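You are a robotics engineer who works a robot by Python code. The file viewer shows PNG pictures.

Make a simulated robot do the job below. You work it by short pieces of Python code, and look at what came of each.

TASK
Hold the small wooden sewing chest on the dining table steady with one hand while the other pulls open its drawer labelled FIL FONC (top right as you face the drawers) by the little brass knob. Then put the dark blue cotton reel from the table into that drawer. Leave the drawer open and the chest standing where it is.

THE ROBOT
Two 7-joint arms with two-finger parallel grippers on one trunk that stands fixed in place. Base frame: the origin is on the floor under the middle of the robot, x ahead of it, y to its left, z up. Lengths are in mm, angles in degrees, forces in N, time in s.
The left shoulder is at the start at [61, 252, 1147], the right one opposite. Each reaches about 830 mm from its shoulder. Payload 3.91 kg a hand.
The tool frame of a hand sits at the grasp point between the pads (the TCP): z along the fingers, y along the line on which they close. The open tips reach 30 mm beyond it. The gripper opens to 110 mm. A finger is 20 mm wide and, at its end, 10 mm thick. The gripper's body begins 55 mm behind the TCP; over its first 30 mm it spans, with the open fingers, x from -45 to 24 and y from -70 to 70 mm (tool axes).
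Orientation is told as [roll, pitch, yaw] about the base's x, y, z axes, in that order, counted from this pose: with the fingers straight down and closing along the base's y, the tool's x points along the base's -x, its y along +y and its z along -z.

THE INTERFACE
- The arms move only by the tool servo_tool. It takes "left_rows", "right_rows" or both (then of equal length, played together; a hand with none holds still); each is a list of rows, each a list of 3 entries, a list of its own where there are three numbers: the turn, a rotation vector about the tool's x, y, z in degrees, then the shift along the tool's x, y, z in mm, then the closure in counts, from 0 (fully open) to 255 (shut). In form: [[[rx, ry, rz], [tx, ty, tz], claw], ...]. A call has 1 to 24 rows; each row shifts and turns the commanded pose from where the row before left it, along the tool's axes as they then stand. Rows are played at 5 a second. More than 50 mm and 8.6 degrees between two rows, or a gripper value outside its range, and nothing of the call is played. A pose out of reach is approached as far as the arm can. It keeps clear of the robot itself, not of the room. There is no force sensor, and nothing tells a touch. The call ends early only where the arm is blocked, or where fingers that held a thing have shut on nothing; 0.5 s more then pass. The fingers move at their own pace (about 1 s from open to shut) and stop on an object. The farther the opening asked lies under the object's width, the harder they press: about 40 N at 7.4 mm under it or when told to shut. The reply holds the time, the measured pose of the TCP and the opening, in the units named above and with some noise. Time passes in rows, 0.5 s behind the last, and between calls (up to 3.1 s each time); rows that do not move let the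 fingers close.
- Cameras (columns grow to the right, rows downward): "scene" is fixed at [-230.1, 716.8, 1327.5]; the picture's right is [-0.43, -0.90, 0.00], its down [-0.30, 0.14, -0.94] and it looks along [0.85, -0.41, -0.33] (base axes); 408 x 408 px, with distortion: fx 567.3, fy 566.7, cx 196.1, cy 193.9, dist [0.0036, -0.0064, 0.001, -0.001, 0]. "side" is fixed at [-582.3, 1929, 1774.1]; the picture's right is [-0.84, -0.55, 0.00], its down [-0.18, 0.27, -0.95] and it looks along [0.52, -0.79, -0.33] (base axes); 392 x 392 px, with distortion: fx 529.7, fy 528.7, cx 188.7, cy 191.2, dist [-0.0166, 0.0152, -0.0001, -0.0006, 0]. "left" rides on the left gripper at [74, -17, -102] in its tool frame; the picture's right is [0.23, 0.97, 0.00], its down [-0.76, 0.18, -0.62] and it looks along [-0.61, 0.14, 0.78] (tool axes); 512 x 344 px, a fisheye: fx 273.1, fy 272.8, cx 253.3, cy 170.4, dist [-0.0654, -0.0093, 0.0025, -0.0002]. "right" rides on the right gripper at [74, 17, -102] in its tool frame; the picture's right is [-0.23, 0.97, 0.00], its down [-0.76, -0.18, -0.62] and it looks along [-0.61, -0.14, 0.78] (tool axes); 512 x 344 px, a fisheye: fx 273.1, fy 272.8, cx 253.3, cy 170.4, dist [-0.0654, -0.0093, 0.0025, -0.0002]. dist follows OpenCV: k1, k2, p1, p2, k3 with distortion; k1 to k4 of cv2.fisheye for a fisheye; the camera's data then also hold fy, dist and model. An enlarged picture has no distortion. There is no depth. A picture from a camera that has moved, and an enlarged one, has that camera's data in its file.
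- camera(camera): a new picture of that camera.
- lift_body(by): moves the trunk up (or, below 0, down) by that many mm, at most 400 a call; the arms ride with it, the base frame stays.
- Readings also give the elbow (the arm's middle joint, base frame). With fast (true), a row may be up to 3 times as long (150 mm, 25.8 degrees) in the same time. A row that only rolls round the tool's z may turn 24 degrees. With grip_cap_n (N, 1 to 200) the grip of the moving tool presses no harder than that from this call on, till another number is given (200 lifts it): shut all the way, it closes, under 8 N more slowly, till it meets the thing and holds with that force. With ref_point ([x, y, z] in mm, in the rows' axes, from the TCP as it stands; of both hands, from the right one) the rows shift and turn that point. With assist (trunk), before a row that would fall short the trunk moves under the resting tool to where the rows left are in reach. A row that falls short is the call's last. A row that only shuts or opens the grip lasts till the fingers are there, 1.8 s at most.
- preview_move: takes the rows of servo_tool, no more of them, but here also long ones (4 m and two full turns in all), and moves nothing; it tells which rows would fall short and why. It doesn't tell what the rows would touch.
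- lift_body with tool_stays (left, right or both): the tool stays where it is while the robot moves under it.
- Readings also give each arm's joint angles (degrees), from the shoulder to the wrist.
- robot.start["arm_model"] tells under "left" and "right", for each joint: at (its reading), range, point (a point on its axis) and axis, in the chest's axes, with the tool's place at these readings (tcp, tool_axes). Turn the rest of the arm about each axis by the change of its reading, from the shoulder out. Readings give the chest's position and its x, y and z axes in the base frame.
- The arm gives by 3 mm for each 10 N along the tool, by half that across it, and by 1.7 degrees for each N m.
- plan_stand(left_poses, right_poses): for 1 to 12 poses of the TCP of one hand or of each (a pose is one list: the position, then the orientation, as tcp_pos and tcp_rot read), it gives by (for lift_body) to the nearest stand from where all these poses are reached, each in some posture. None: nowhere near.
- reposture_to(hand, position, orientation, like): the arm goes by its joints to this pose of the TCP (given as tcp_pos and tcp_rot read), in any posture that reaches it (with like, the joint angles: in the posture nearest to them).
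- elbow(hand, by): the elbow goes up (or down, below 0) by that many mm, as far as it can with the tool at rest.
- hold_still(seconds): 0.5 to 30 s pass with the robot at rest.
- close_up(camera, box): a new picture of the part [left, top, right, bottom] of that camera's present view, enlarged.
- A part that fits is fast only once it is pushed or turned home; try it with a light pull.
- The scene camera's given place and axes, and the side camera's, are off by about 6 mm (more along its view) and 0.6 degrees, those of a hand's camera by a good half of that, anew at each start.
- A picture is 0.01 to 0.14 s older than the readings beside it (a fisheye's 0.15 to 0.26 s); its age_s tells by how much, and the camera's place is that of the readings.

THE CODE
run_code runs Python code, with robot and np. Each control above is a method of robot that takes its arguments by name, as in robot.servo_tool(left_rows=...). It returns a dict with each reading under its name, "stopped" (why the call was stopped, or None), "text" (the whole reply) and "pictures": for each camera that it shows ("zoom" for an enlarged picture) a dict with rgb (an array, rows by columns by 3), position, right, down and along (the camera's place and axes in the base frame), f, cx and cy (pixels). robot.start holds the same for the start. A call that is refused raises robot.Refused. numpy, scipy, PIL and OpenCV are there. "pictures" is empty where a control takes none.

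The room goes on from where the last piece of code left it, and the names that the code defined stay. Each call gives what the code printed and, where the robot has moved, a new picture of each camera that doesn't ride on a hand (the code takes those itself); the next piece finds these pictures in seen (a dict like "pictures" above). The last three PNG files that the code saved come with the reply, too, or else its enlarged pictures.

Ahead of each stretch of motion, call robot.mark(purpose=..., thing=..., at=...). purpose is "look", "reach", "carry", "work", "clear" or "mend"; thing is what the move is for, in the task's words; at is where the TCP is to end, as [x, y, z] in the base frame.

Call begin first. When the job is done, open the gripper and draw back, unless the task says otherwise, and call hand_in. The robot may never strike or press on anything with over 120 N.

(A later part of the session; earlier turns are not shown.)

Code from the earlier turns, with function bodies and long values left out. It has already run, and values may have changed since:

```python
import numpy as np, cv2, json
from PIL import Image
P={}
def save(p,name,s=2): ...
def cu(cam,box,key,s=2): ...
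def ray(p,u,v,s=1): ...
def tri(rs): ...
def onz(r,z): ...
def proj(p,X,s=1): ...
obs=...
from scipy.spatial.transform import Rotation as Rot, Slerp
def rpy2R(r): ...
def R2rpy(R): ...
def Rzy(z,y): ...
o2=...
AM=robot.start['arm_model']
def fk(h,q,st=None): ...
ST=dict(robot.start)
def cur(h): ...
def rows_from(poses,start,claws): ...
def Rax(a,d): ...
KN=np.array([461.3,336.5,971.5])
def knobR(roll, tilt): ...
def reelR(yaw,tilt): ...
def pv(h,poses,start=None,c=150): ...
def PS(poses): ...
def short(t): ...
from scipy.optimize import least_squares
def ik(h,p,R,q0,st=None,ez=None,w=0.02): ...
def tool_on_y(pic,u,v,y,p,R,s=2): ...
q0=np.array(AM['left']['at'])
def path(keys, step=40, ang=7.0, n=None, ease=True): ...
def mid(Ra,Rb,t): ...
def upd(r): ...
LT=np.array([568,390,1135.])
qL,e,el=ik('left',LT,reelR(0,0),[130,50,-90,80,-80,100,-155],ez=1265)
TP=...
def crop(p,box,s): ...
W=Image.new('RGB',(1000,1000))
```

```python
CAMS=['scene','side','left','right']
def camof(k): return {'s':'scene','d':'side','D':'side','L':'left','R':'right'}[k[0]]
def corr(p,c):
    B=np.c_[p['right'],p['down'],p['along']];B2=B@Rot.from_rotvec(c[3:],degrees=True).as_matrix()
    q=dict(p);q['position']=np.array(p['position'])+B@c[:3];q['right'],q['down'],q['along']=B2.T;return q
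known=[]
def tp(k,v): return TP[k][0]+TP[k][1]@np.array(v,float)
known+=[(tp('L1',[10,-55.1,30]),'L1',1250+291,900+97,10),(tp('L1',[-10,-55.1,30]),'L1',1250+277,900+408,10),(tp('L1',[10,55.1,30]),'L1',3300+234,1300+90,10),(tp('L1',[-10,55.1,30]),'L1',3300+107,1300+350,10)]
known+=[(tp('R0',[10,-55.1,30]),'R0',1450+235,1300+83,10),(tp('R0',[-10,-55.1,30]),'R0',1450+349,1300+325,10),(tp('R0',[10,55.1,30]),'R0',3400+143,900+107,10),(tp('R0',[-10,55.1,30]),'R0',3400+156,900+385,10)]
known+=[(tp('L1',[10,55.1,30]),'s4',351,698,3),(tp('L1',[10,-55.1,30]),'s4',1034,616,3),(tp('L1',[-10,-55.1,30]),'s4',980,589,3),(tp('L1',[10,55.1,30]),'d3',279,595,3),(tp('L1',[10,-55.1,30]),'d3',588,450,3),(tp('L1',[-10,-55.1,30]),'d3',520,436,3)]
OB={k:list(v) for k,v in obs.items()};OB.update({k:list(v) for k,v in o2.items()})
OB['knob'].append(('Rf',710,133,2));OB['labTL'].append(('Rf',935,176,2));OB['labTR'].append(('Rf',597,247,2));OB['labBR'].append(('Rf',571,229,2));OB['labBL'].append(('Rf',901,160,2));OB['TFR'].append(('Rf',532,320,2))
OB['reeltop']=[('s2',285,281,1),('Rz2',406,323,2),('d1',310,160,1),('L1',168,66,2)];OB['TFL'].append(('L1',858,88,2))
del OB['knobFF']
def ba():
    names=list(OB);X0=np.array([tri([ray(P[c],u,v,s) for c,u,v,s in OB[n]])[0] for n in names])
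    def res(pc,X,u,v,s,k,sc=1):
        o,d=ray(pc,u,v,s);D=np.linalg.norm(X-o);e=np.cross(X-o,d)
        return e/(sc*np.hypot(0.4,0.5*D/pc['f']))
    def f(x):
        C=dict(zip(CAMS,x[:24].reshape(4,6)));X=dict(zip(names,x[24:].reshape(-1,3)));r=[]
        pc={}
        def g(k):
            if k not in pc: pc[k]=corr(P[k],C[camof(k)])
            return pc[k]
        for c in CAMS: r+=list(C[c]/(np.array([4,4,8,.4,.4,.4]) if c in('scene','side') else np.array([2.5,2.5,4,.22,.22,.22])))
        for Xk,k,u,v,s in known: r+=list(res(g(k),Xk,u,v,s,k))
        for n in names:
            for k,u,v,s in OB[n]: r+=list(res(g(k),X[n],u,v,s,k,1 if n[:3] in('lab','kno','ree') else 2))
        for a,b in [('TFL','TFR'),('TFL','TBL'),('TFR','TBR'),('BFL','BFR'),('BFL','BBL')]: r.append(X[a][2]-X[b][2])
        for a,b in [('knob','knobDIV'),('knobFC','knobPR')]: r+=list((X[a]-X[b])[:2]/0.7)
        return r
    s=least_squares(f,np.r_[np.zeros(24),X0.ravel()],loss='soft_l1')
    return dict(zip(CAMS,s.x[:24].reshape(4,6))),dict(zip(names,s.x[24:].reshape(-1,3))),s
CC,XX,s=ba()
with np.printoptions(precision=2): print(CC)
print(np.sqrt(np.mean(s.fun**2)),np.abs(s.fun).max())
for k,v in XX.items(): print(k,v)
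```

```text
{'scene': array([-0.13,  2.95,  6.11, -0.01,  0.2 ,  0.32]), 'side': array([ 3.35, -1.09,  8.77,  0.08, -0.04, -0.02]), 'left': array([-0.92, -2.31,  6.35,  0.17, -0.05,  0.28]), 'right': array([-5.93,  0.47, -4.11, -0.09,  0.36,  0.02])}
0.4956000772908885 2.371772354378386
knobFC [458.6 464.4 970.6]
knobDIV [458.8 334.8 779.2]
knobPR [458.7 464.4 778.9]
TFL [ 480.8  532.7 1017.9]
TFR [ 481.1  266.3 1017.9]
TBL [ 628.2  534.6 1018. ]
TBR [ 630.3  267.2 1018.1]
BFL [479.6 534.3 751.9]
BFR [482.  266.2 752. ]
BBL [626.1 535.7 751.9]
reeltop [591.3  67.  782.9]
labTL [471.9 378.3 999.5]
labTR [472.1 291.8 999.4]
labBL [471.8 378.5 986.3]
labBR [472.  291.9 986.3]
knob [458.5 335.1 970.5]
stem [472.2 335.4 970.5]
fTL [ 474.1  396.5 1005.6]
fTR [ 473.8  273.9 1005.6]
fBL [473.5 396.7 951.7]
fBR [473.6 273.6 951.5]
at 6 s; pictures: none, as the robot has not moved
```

```python
KN=np.array([458.6,335.0,970.6])
CMD={'left':(np.array([568,390.3,1135.5]),rpy2R([0,-0.1,0])),'right':cur('right')}
def go(**kw):
    extra={k:v for k,v in kw.items() if k not in('left','right')};a={}
    for h in('left','right'):
        if h in kw:
            poses,cl=kw[h];a[h+'_rows']=rows_from(poses,CMD[h],cl)
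    t=robot.preview_move(**a)['text']
    if 'every row is in reach' not in t: print('NOT RUN',t);return None
    r=upd(robot.servo_tool(**a,**extra))
    for h in('left','right'):
        if h in kw: CMD[h]=(np.array(kw[h][0][-1][0],float),kw[h][0][-1][1])
        print(h,'cmd',CMD[h][0],R2rpy(CMD[h][1]),'meas-cmd',cur(h)[0]-CMD[h][0])
    return r
RK=knobR(62,70);PK=KN-[3,0,0]-RK[:,2]*20
n=18
rp=path([CMD['right'],(np.array([415,160,1110.]),mid(CMD['right'][1],RK,0.7)),(PK-RK[:,2]*45,RK)],n=n)
rc=np.minimum(np.linspace(0,1,n)*1.3,1)*160
zs=[1131,1122,1110,1098,1086,1075,1066,1059,1054,1051,1049,1047,1045,1043.5,1042,1042,1042,1042]
lp=[(np.array([568,390.3,z]),reelR(0,0)) for z in zs]
robot.mark(purpose='reach',thing='top of the sewing chest (left hand) and brass knob of the FIL FONC drawer (right hand)',at=[float(x) for x in PK])
r=go(left=(lp,0),right=(rp,rc))
P['R1']=robot.camera(camera='right')['pictures']['right'];save(P['R1'],'R1.png');TP['R1']=cur('right')
```

```text
time: 10.4
left_tcp_pos: [567.7, 390.2, 1047.9]
left_tcp_rot: [0.0, -0.2, 0.0]
left_finger_gap: 110.1
left_joint angles: [141.5, 50.6, -114.9, 78.8, -73.5, 88.7, -155.6]
left_elbow: [276.7, 493.1, 1240.3]
right_tcp_pos: [434.4, 279.5, 999.0]
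right_tcp_rot: [63.4, -9.2, -17.8]
right_finger_gap: 40.9
right_joint angles: [103.8, -6.3, -89.8, 91.5, -145.9, 40.4, -49.8]
right_elbow: [382.4, -185.0, 1082.1]
left joints allow a turn about the tool's z of: [10.0, -330.0]
right joints allow a turn about the tool's z of: [110.0, -90.0]
trunk travel left (down, up): [-409.0, 105.0]
chest position: [42.6, 0.2, 1155.7]
chest axes: [[0.9002, 0.0001, -0.4356], [0.0, 1.0, 0.0003], [0.4356, -0.0003, 0.9002]]
left cmd [ 568.   390.3 1042. ] [0. 0. 0.] meas-cmd [-0.3 -0.1  5.9]
right cmd [433.4 281.1 999.3] [ 63.5  -9.2 -17.8] meas-cmd [ 1.  -1.6 -0.3]
at 10 s; pictures: scene, side, R1.png
```

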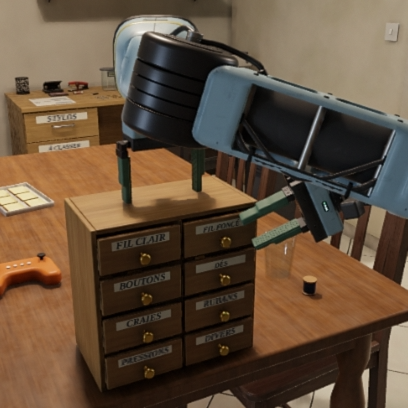

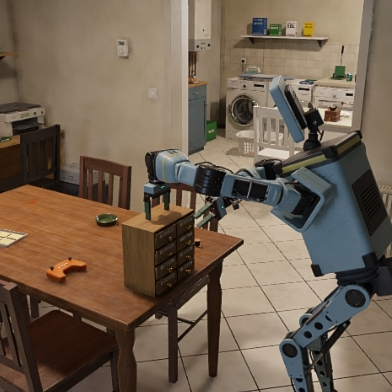

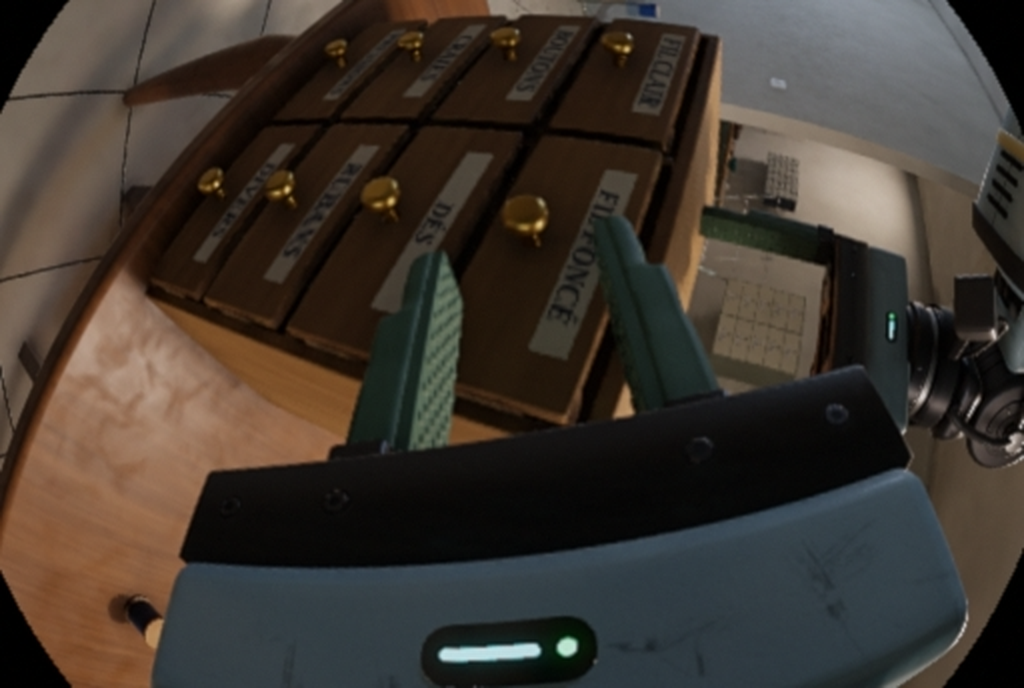

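```python
def cp(k): return corr(P[k],CC[camof(k)])
for n_ in ['knob','knobFC','knobDIV','labTR','labBR']: print(n_,proj(cp('R1'),XX[n_],2))
cu('right',[200,70,330,200],'R1z',2)
cu('scene',[205,190,285,270],'s5',2)
print(proj(cp('R1z'),XX['knob'],2))
for v in ([10,20.5,30],[10,-20.5,30]): print(proj(cp('R1z'),tp('R1',v),2),proj(cp('s5'),tp('R1',v),2))
```

```text
knob [523.1 213.3]
knobFC [617.   42.1]
knobDIV [208.8 180.1]
labTR [564.2 358.9]
labBR [525.7 347.9]
R1z (512, 512, 3) {'position': array([ 329.2,  226.2, 1047.5]), 'right': array([0.2, 0.4, 0.9]), 'down': array([ 0.5, -0.8,  0.2]), 'along': array([ 0.8,  0.4, -0.4]), 'f': 987.3, 'cx': 207.4, 'cy': 399.3, 'age_s': 0.247}
s5 (408, 408, 3) {'position': array([-230.1,  716.8, 1327.5]), 'right': array([-0.4, -0.9,  0. ]), 'down': array([-0.3,  0.1, -0.9]), 'along': array([ 0.9, -0.4, -0.3]), 'f': 2889.3, 'cx': -45.2, 'cy': 20.0, 'age_s': 0.046}
[474.7 325.1]
[716.1 348.1] [402.6 368.3]
[185. 459.] [510.  573.1]
at 10 s; pictures: R1z.png, s5.png
```

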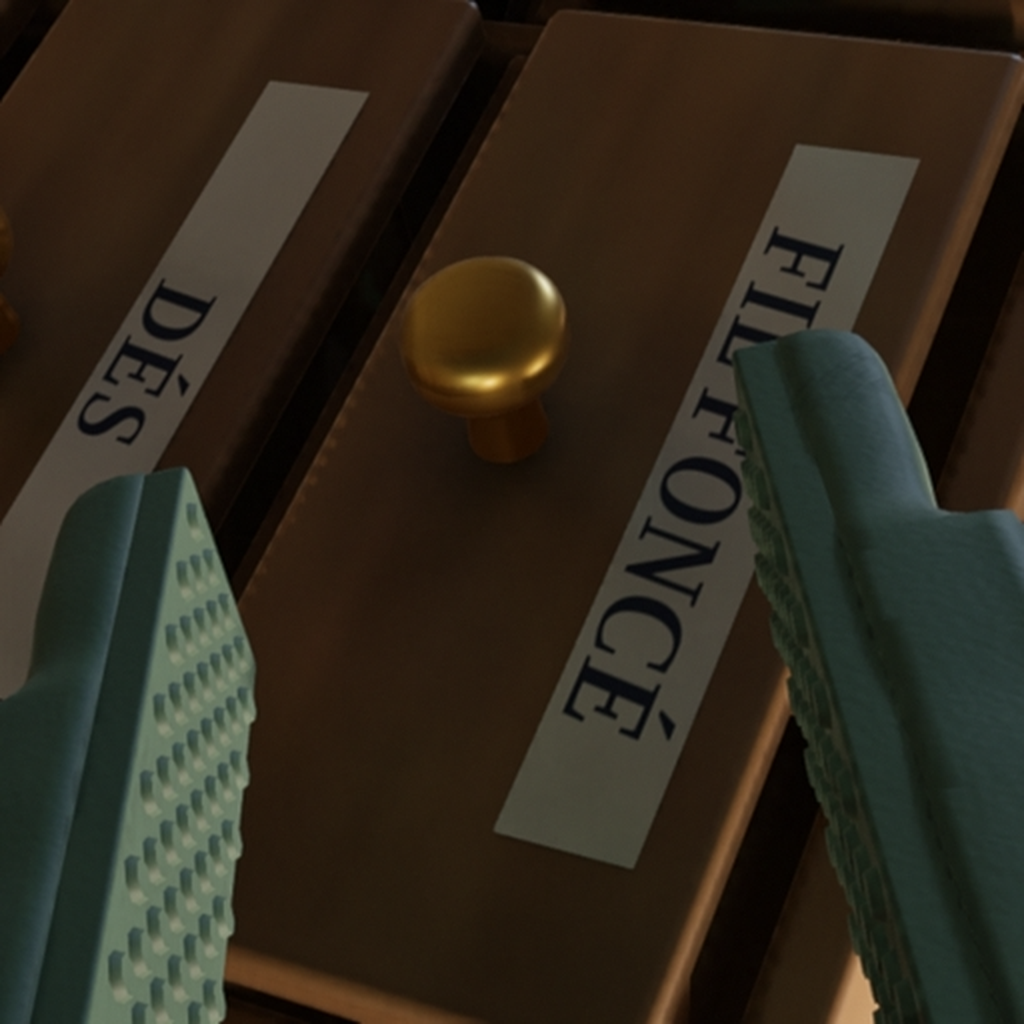

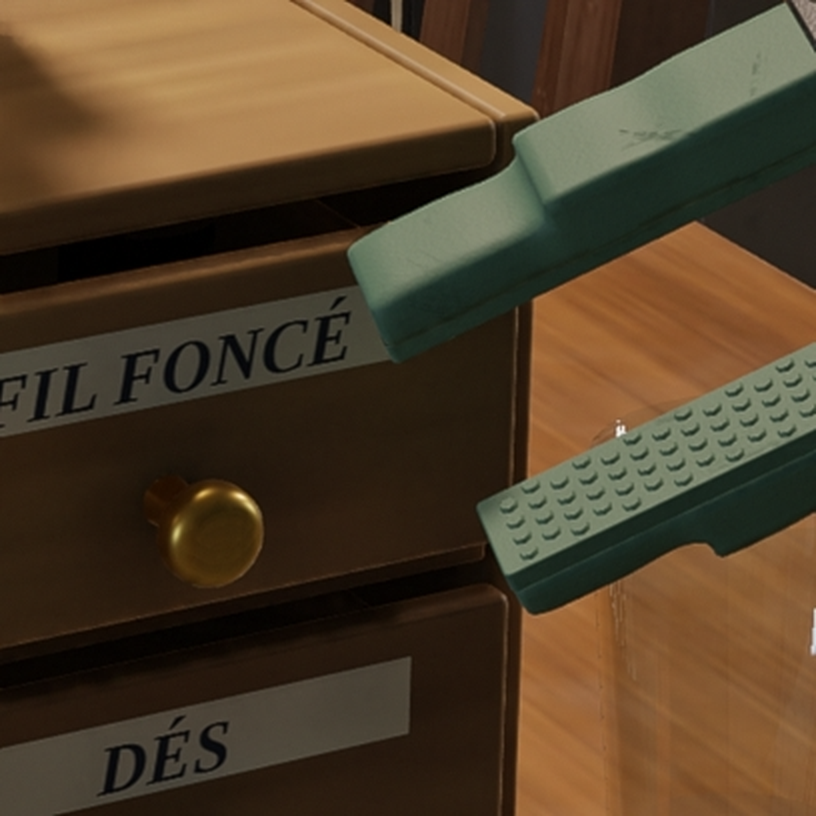

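```python
OB['knob']+=[('R1z',484,336,2),('s5',211,533,2)]
OB['labTL'].append(('R1z',920,158,2));OB['labBL'].append(('R1z',797,144,2));OB['labTR'].append(('R1z',633,869,2));OB['labBR'].append(('R1z',494,830,2))
OB['knobFC'].append(('R1',618,43,2));OB['knobDIV'].append(('R1',211,181,2))
known+=[(tp('R1',[10,20.7,30]),'R1z',733,352,2),(tp('R1',[10,-20.7,30]),'R1z',187,467,2),(tp('R1',[-10,-20.7,30]),'R1z',255,662,2),(tp('R1',[10,20.7,30]),'s5',397,364,2),(tp('R1',[10,-20.7,30]),'s5',505,577,2),(tp('R1',[-10,-20.7,30]),'s5',476,503,2)]
CC,XX,s=ba();print(XX['knob'],XX['labTL'],XX['labTR'],XX['knobFC'],XX['reeltop'])
KN2=XX['knob'];assert np.linalg.norm(KN2-KN)<2.5
KN=KN2;PK=KN-[2.5,0,0]-RK[:,2]*20
robot.mark(purpose='reach',thing='little brass knob of the FIL FONC drawer',at=[float(x) for x in PK])
rp=[(PK-RK[:,2]*d,RK) for d in [35,21,9,2,0,0]]
r=go(right=(rp,[160,160,165,175,180,255]))
cu('right',[200,80,330,210],'R2z',2)
cu('side',[165,205,205,245],'d4',2)
cu('scene',[195,195,275,275],'s6',2)
```

```text
[458.7 334.6 970.9] [472.  377.8 999.8] [472.2 291.4 999.8] [458.6 463.7 970.9] [591.4  66.4 783.5]
time: 12.2
left_tcp_pos: [567.6, 390.2, 1047.9]
left_tcp_rot: [0.0, -0.2, 0.0]
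left_finger_gap: 110.1
left_joint angles: [141.5, 50.6, -114.9, 78.8, -73.5, 88.7, -155.6]
left_elbow: [276.7, 493.1, 1240.3]
right_tcp_pos: [449.6, 316.8, 980.5]
right_tcp_rot: [63.4, -9.3, -17.8]
right_finger_gap: 14.5
right_joint angles: [102.7, -12.8, -91.3, 79.6, -144.3, 35.2, -53.0]
right_elbow: [369.4, -149.1, 1074.1]
right joints allow a turn about the tool's z of: [80.0, -50.0]
trunk travel left (down, up): [-409.0, 105.0]
chest position: [42.6, 0.2, 1155.7]
chest axes: [[0.9002, 0.0001, -0.4356], [0.0, 1.0, 0.0003], [0.4356, -0.0003, 0.9002]]
left cmd [ 568.   390.3 1042. ] [0. 0. 0.] meas-cmd [-0.4 -0.1  5.9]
right cmd [449.3 318.  979.7] [ 63.5  -9.2 -17.8] meas-cmd [ 0.3 -1.2  0.8]
R2z (512, 512, 3) {'position': array([ 345.9,  262.4, 1026.8]), 'right': array([0.2, 0.4, 0.9]), 'down': array([ 0.5, -0.8,  0.2]), 'along': array([ 0.8,  0.4, -0.4]), 'f': 999.2, 'cx': 207.4, 'cy': 359.9, 'age_s': 0.243}
d4 (392, 392, 3) {'position': array([-582.3, 1929. , 1774.1]), 'right': array([-0.8, -0.5,  0. ]), 'down': array([-0.2,  0.3, -0.9]), 'along': array([ 0.5, -0.8, -0.3]), 'f': 5181.4, 'cx': 231.9, 'cy': -135.7, 'age_s': 0.045}
s6 (408, 408, 3) {'position': array([-230.1,  716.8, 1327.5]), 'right': array([-0.4, -0.9,  0. ]), 'down': array([-0.3,  0.1, -0.9]), 'along': array([ 0.9, -0.4, -0.3]), 'f': 2892.3, 'cx': 5.5, 'cy': -5.7, 'age_s': 0.042}
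at 12 s; pictures: scene, side, R2z.png, d4.png, s6.png
```

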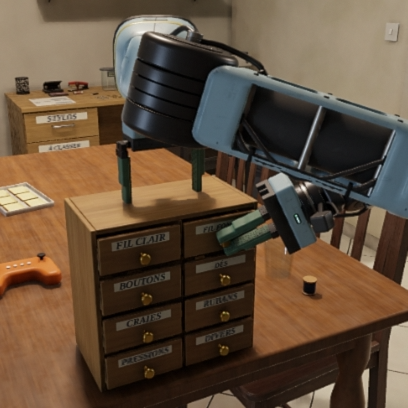

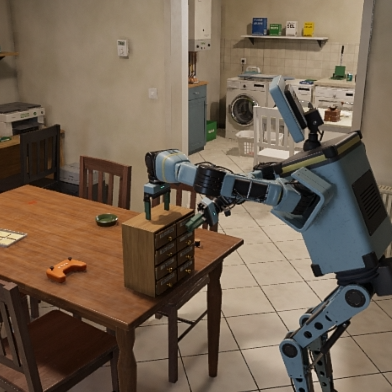

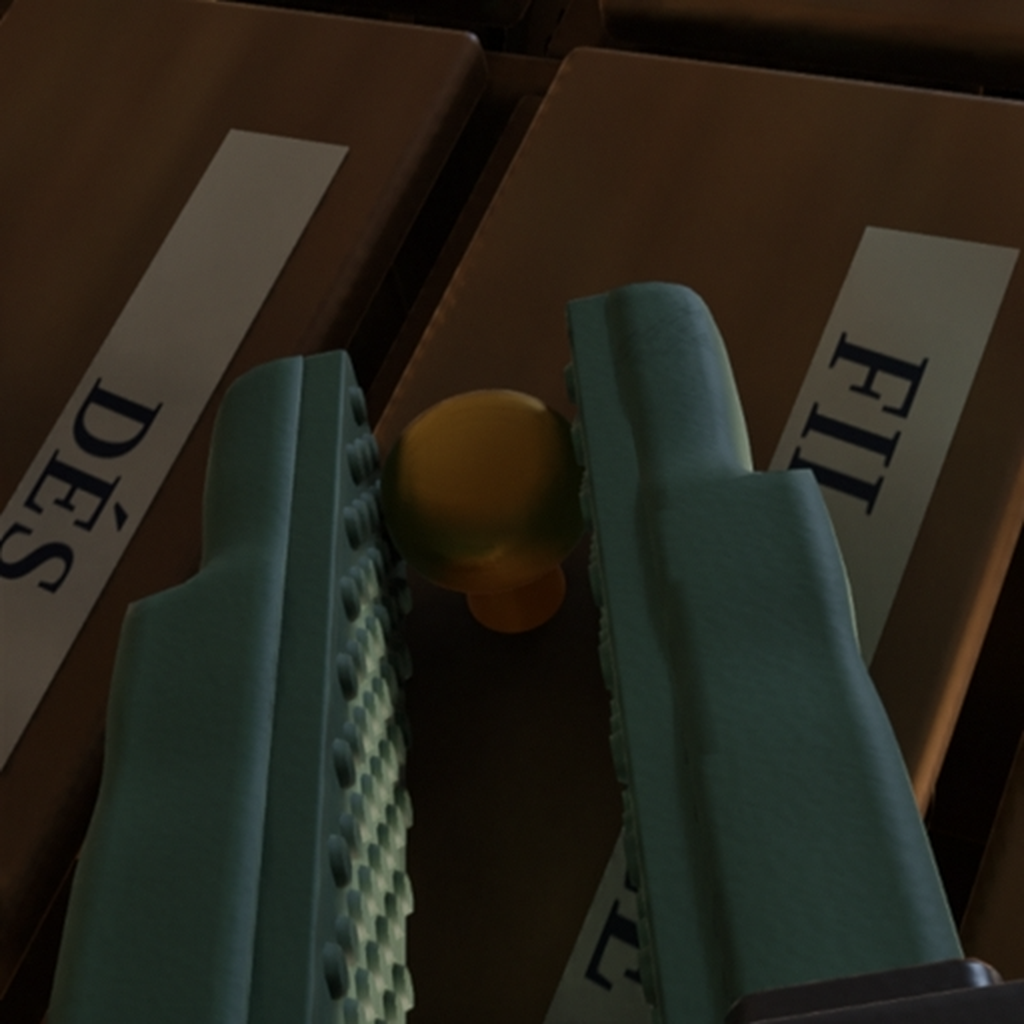

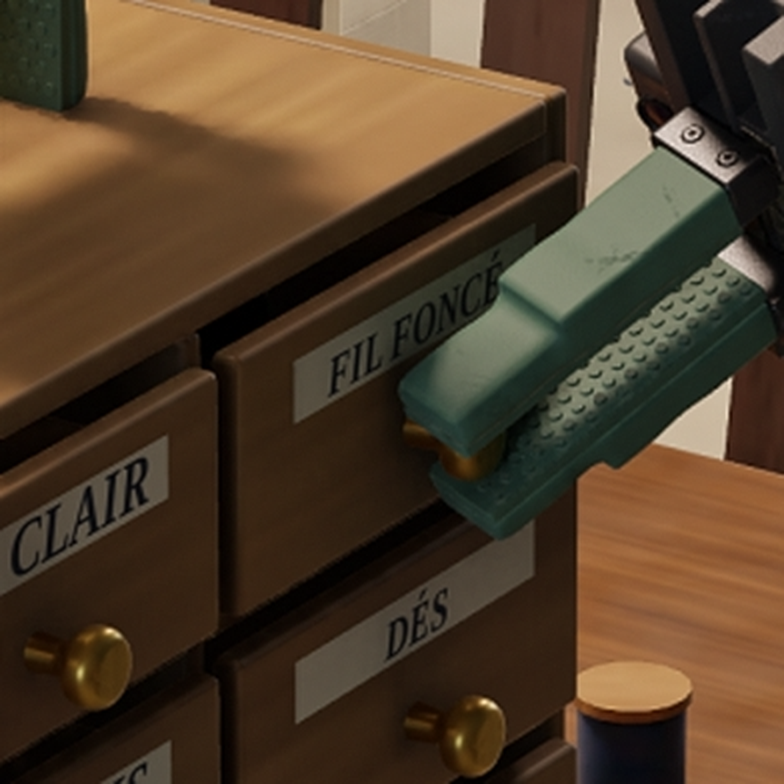

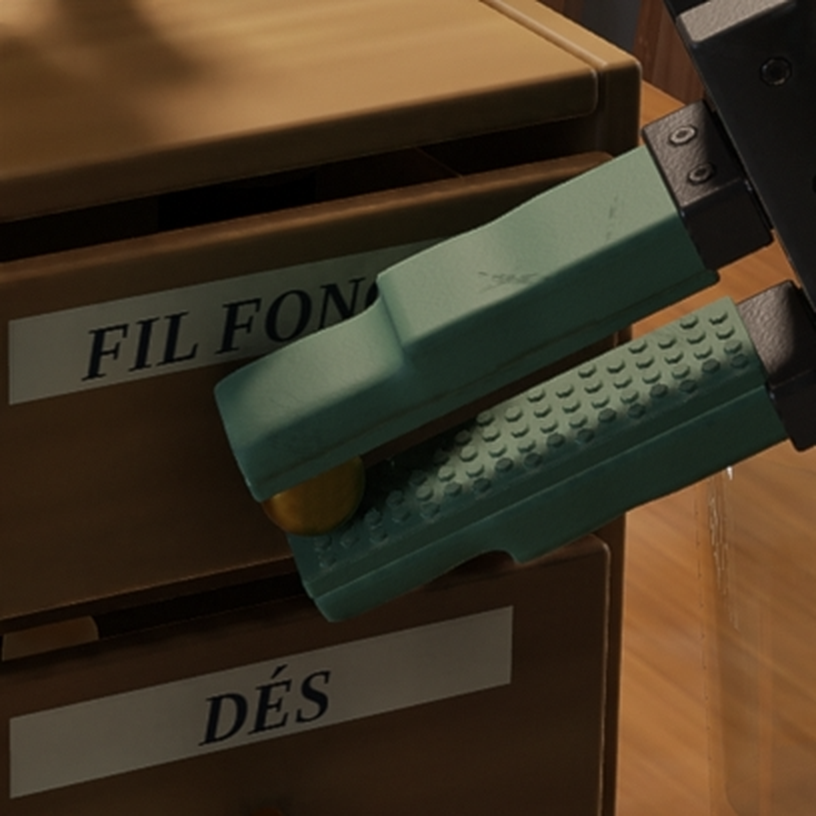

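```python
robot.mark(purpose='work',thing='FIL FONC drawer, pulled by its brass knob while the left hand steadies the chest',at=[float(x) for x in PK-[90,0,0]])
rp=[(PK-[d,0,0],RK) for d in [2,5,9,14,20,27,35,43,50,55]]
r=go(right=(rp,255))
P['R3']=robot.camera(camera='right')['pictures']['right'];save(P['R3'],'R3.png');TP['R3']=cur('right')
cu('side',[160,195,225,260],'d5',2)
cu('scene',[50,160,290,400],'s7',3)
```

```text
time: 14.9
left_tcp_pos: [567.6, 390.2, 1047.9]
left_tcp_rot: [0.0, -0.2, 0.0]
left_finger_gap: 110.1
left_joint angles: [141.5, 50.6, -114.9, 78.8, -73.5, 88.7, -155.6]
left_elbow: [276.0, 491.9, 1234.4]
right_tcp_pos: [395.6, 316.9, 979.9]
right_tcp_rot: [63.5, -9.5, -17.9]
right_finger_gap: 14.5
right_joint angles: [99.7, -13.1, -90.9, 89.1, -152.9, 44.0, -45.9]
right_elbow: [365.2, -148.3, 1057.5]
right joints allow a turn about the tool's z of: [70.0, -50.0]
trunk travel left (down, up): [-409.0, 105.0]
chest position: [42.6, 0.1, 1155.6]
chest axes: [[0.9001, 0.0002, -0.4357], [0.0, 1.0, 0.0004], [0.4357, -0.0004, 0.9001]]
left cmd [ 568.   390.3 1042. ] [0. 0. 0.] meas-cmd [-0.4 -0.1  5.9]
right cmd [394.3 318.  979.7] [ 63.5  -9.2 -17.8] meas-cmd [ 1.3 -1.1  0.2]
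d5 (392, 392, 3) {'position': array([-582.3, 1929. , 1774.1]), 'right': array([-0.8, -0.5,  0. ]), 'down': array([-0.2,  0.3, -0.9]), 'along': array([ 0.5, -0.8, -0.3]), 'f': 3185.5, 'cx': 172.8, 'cy': -23.0, 'age_s': 0.039}
s7 (408, 408, 3) {'position': array([-230.1,  716.8, 1327.5]), 'right': array([-0.4, -0.9,  0. ]), 'down': array([-0.3,  0.1, -0.9]), 'along': array([ 0.9, -0.4, -0.3]), 'f': 964.1, 'cx': 248.1, 'cy': 57.7, 'age_s': 0.036}
at 15 s; pictures: scene, side, R3.png, d5.png, s7.png
```

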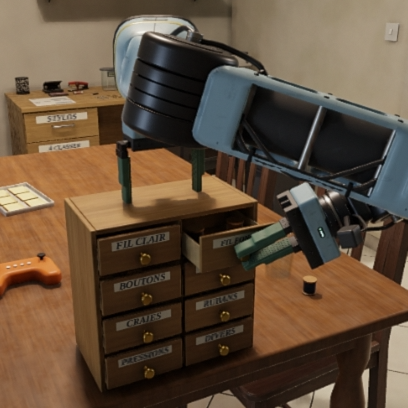

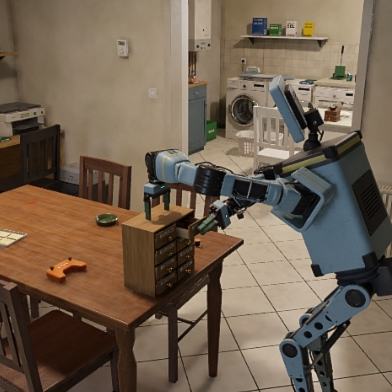

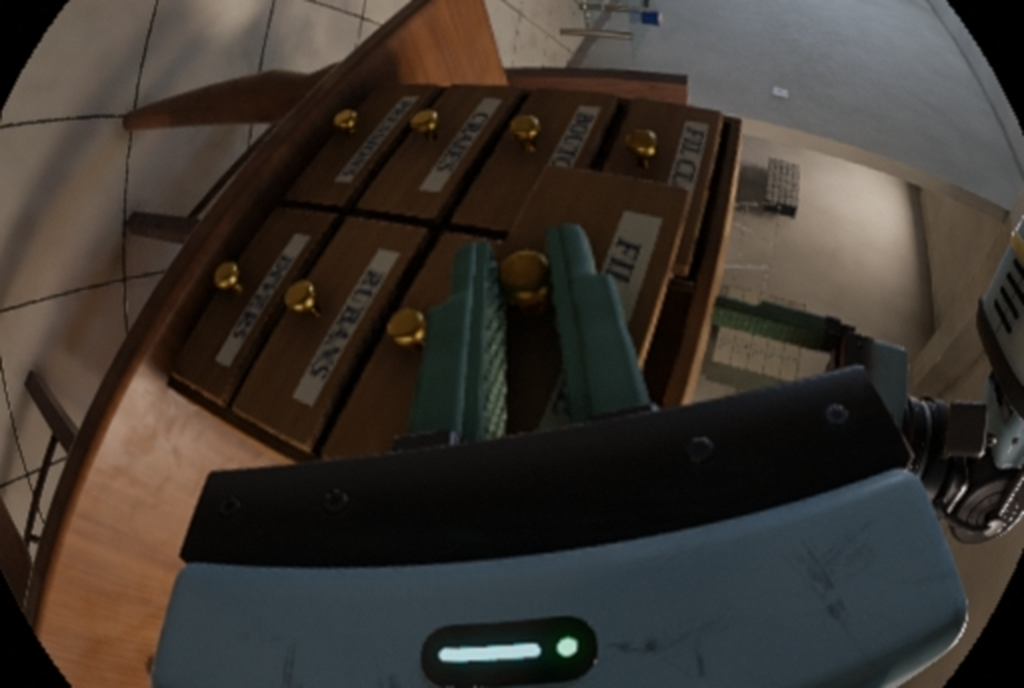

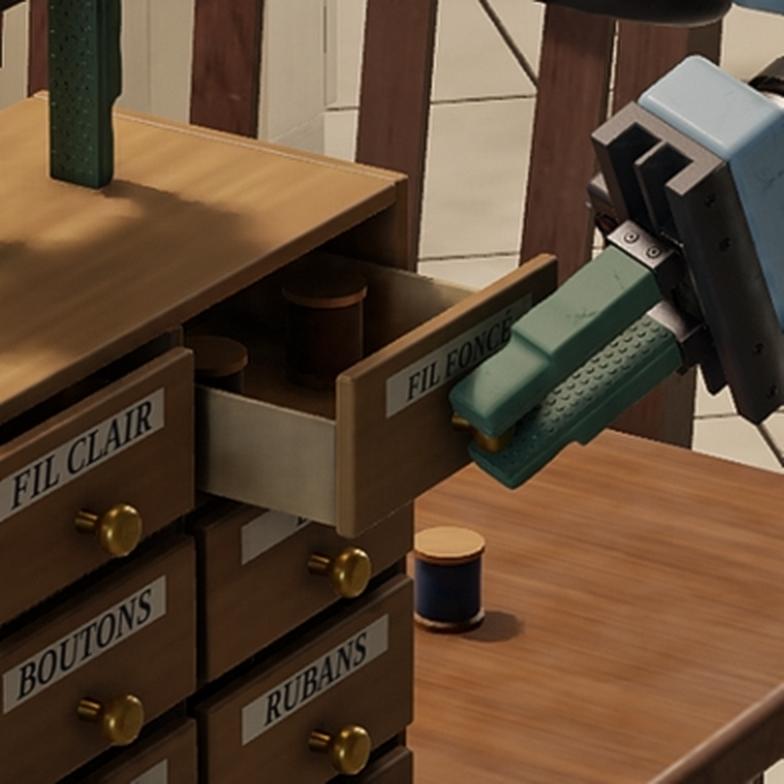

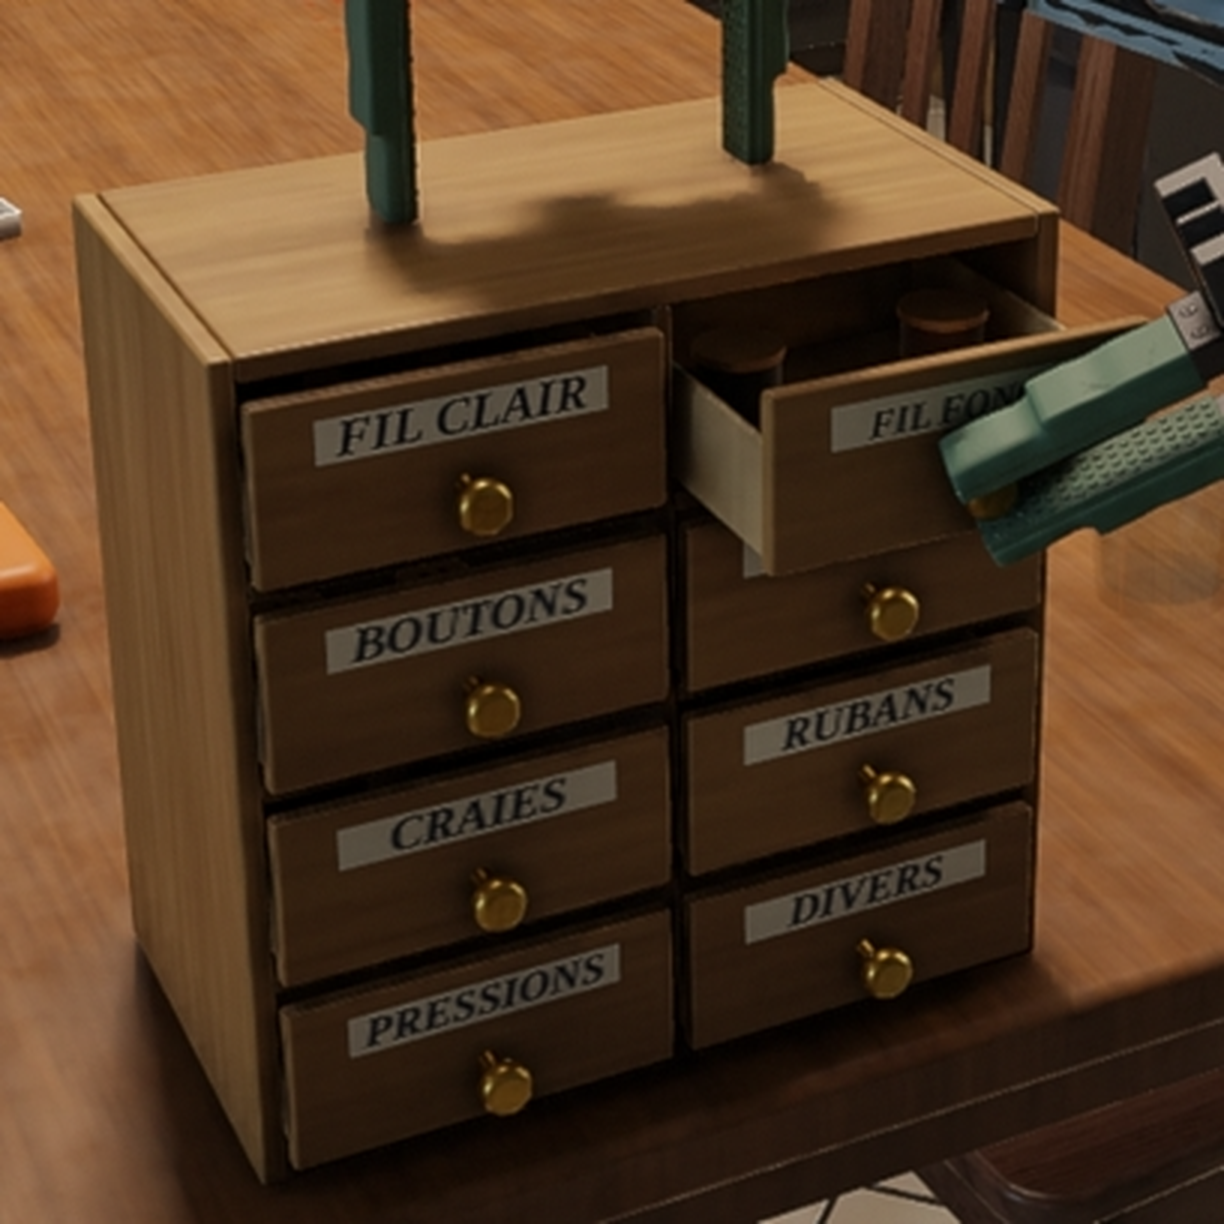

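```python
def saveg(p,name,s=3,g=0.5):
    im=Image.fromarray(p['rgb']).point(lambda v:int(255*(v/255)**g)); im.resize((im.width*s,im.height*s),Image.LANCZOS).save(name)
cu('scene',[178,195,278,280],'s8');saveg(P['s8'],'s8.png')
cu('side',[170,210,210,250],'d6');saveg(P['d6'],'d6.png')
print(tri([ray(cp('s7'),942,305,3),ray(cp('d5'),325,283,2)]),tri([ray(cp('s7'),738,345,3),ray(cp('d5'),204,354,2)]))
print('side wall top',tri([ray(cp('s7'),760,432,3),ray(cp('d5'),335,424,2)]),'bottom',tri([ray(cp('s7'),762,556,3),ray(cp('d5'),336,527,2)]))
```

```text
s8 (408, 408, 3) {'position': array([-230.1,  716.8, 1327.5]), 'right': array([-0.4, -0.9,  0. ]), 'down': array([-0.3,  0.1, -0.9]), 'along': array([ 0.9, -0.4, -0.3]), 'f': 2312.9, 'cx': 73.8, 'cy': 26.0, 'age_s': 0.036}
d6 (392, 392, 3) {'position': array([-582.3, 1929. , 1774.1]), 'right': array([-0.8, -0.5,  0. ]), 'down': array([-0.2,  0.3, -0.9]), 'along': array([ 0.5, -0.8, -0.3]), 'f': 5181.4, 'cx': 183.0, 'cy': -184.5, 'age_s': 0.039}
(array([491.2, 300.9, 990. ]), [0.1, 0.1]) (array([491.6, 370.3, 989.1]), [0.1, 0.1])
side wall top (array([425. , 395.8, 991.4]), [1.7, 1.7]) bottom (array([424.8, 395.3, 955. ]), [0.4, 0.4])
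at 15 s; pictures: s8.png, d6.png
```

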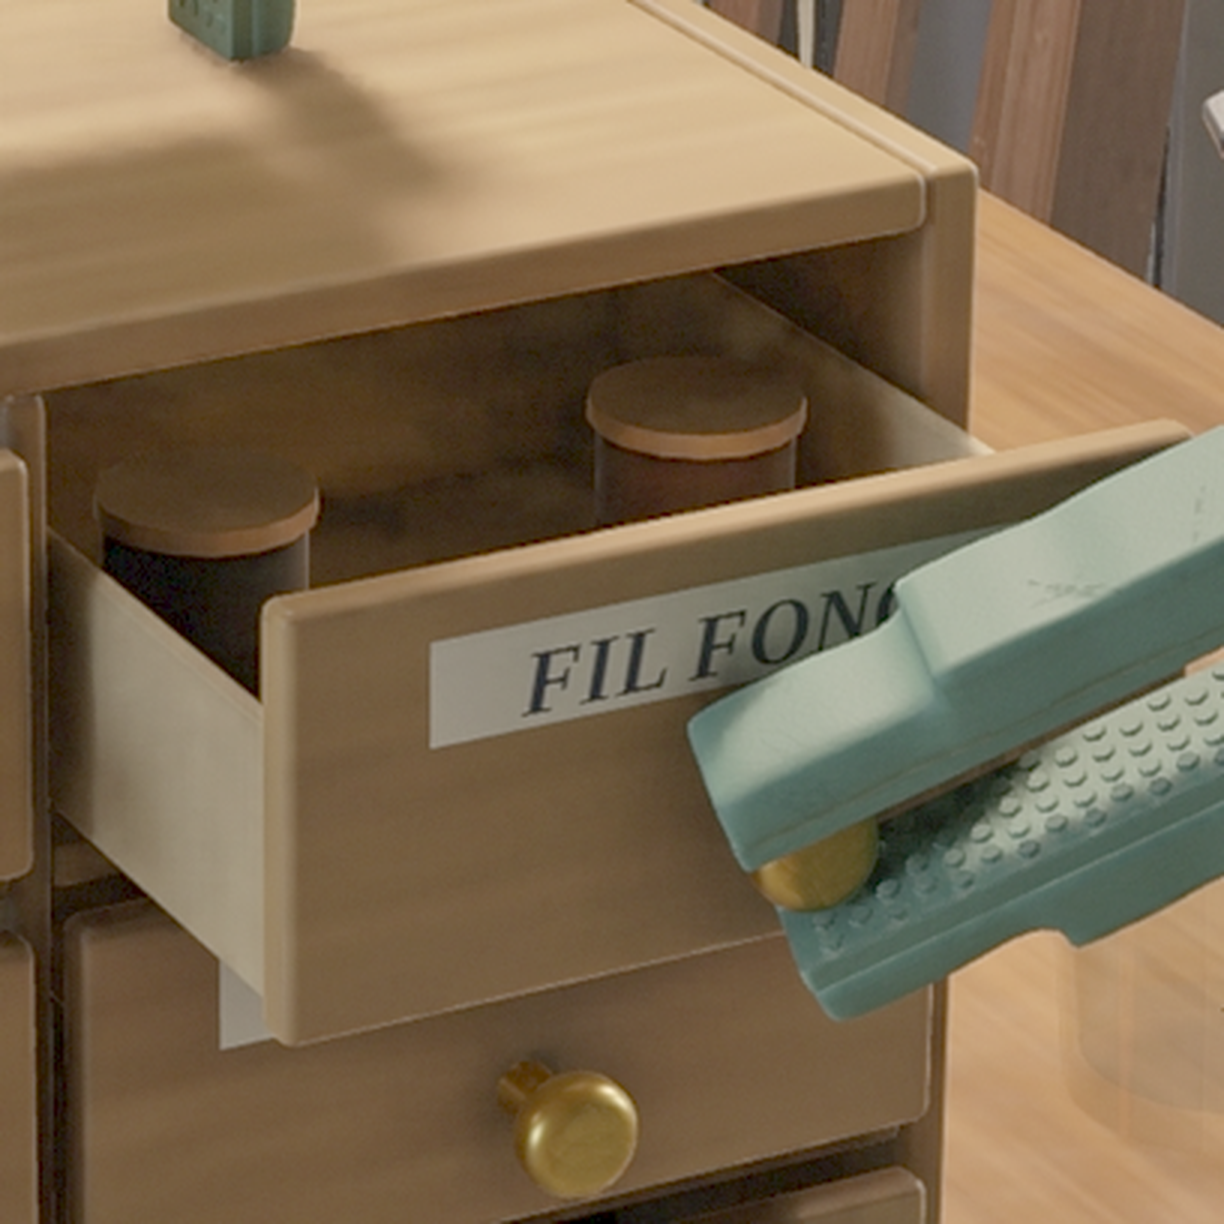

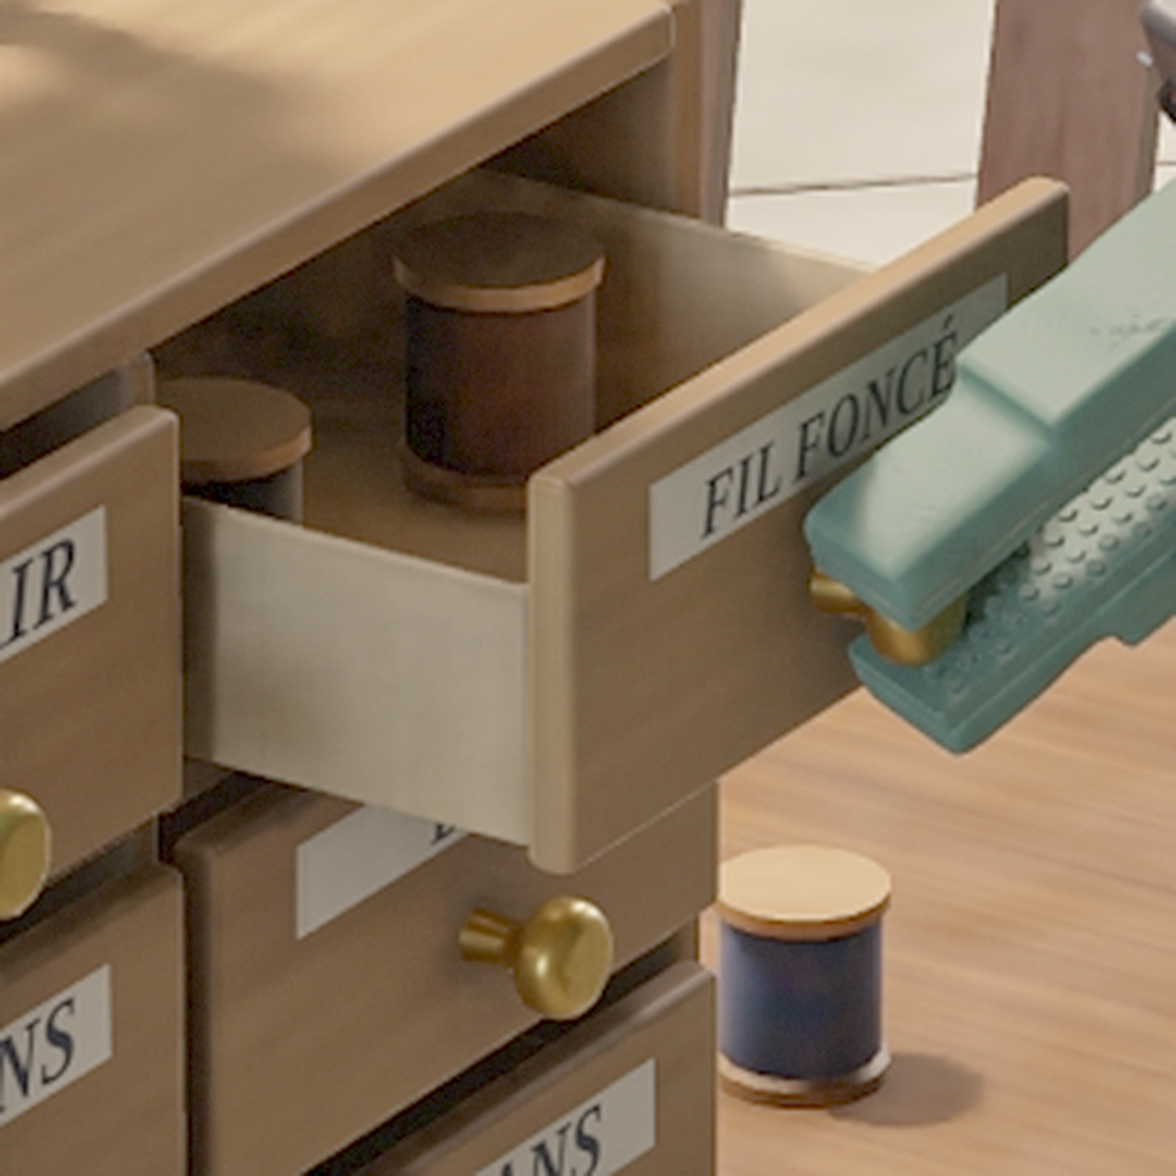

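```python
print('back wall',onz(ray(cp('s8'),450,478,3),958))
rp=[(PK-[d,0,0],RK) for d in [59,65,72,78,83,87,90,91]]
r=go(right=(rp,255))
cu('side',[160,195,225,260],'d7',2)
cu('scene',[50,160,290,400],'s9',3)
```

```text
back wall [547.5 306.5 958. ]
time: 16.9
left_tcp_pos: [567.6, 390.2, 1047.9]
left_tcp_rot: [0.0, -0.2, 0.0]
left_finger_gap: 110.1
left_joint angles: [141.5, 50.6, -114.9, 78.8, -73.5, 88.7, -155.6]
left_elbow: [276.0, 491.9, 1234.4]
right_tcp_pos: [357.3, 315.8, 980.1]
right_tcp_rot: [63.5, -9.5, -17.9]
right_finger_gap: 14.5
right_joint angles: [97.6, -14.1, -91.1, 94.2, -157.1, 49.8, -42.7]
right_elbow: [362.2, -143.1, 1048.3]
right joints allow a turn about the tool's z of: [60.0, -40.0]
trunk travel left (down, up): [-409.0, 105.0]
chest position: [42.6, 0.1, 1155.6]
chest axes: [[0.9001, 0.0002, -0.4357], [0.0, 1.0, 0.0004], [0.4357, -0.0003, 0.9001]]
left cmd [ 568.   390.3 1042. ] [0. 0. 0.] meas-cmd [-0.4 -0.1  5.9]
right cmd [358.3 318.  979.7] [ 63.5  -9.2 -17.8] meas-cmd [-1.  -2.2  0.4]
d7 (392, 392, 3) {'position': array([-582.3, 1929. , 1774.1]), 'right': array([-0.8, -0.5,  0. ]), 'down': array([-0.2,  0.3, -0.9]), 'along': array([ 0.5, -0.8, -0.3]), 'f': 3185.5, 'cx': 172.8, 'cy': -23.0, 'age_s': 0.052}
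s9 (408, 408, 3) {'position': array([-230.1,  716.8, 1327.5]), 'right': array([-0.4, -0.9,  0. ]), 'down': array([-0.3,  0.1, -0.9]), 'along': array([ 0.9, -0.4, -0.3]), 'f': 964.1, 'cx': 248.1, 'cy': 57.7, 'age_s': 0.049}
at 17 s; pictures: scene, side, d7.png, s9.png
```

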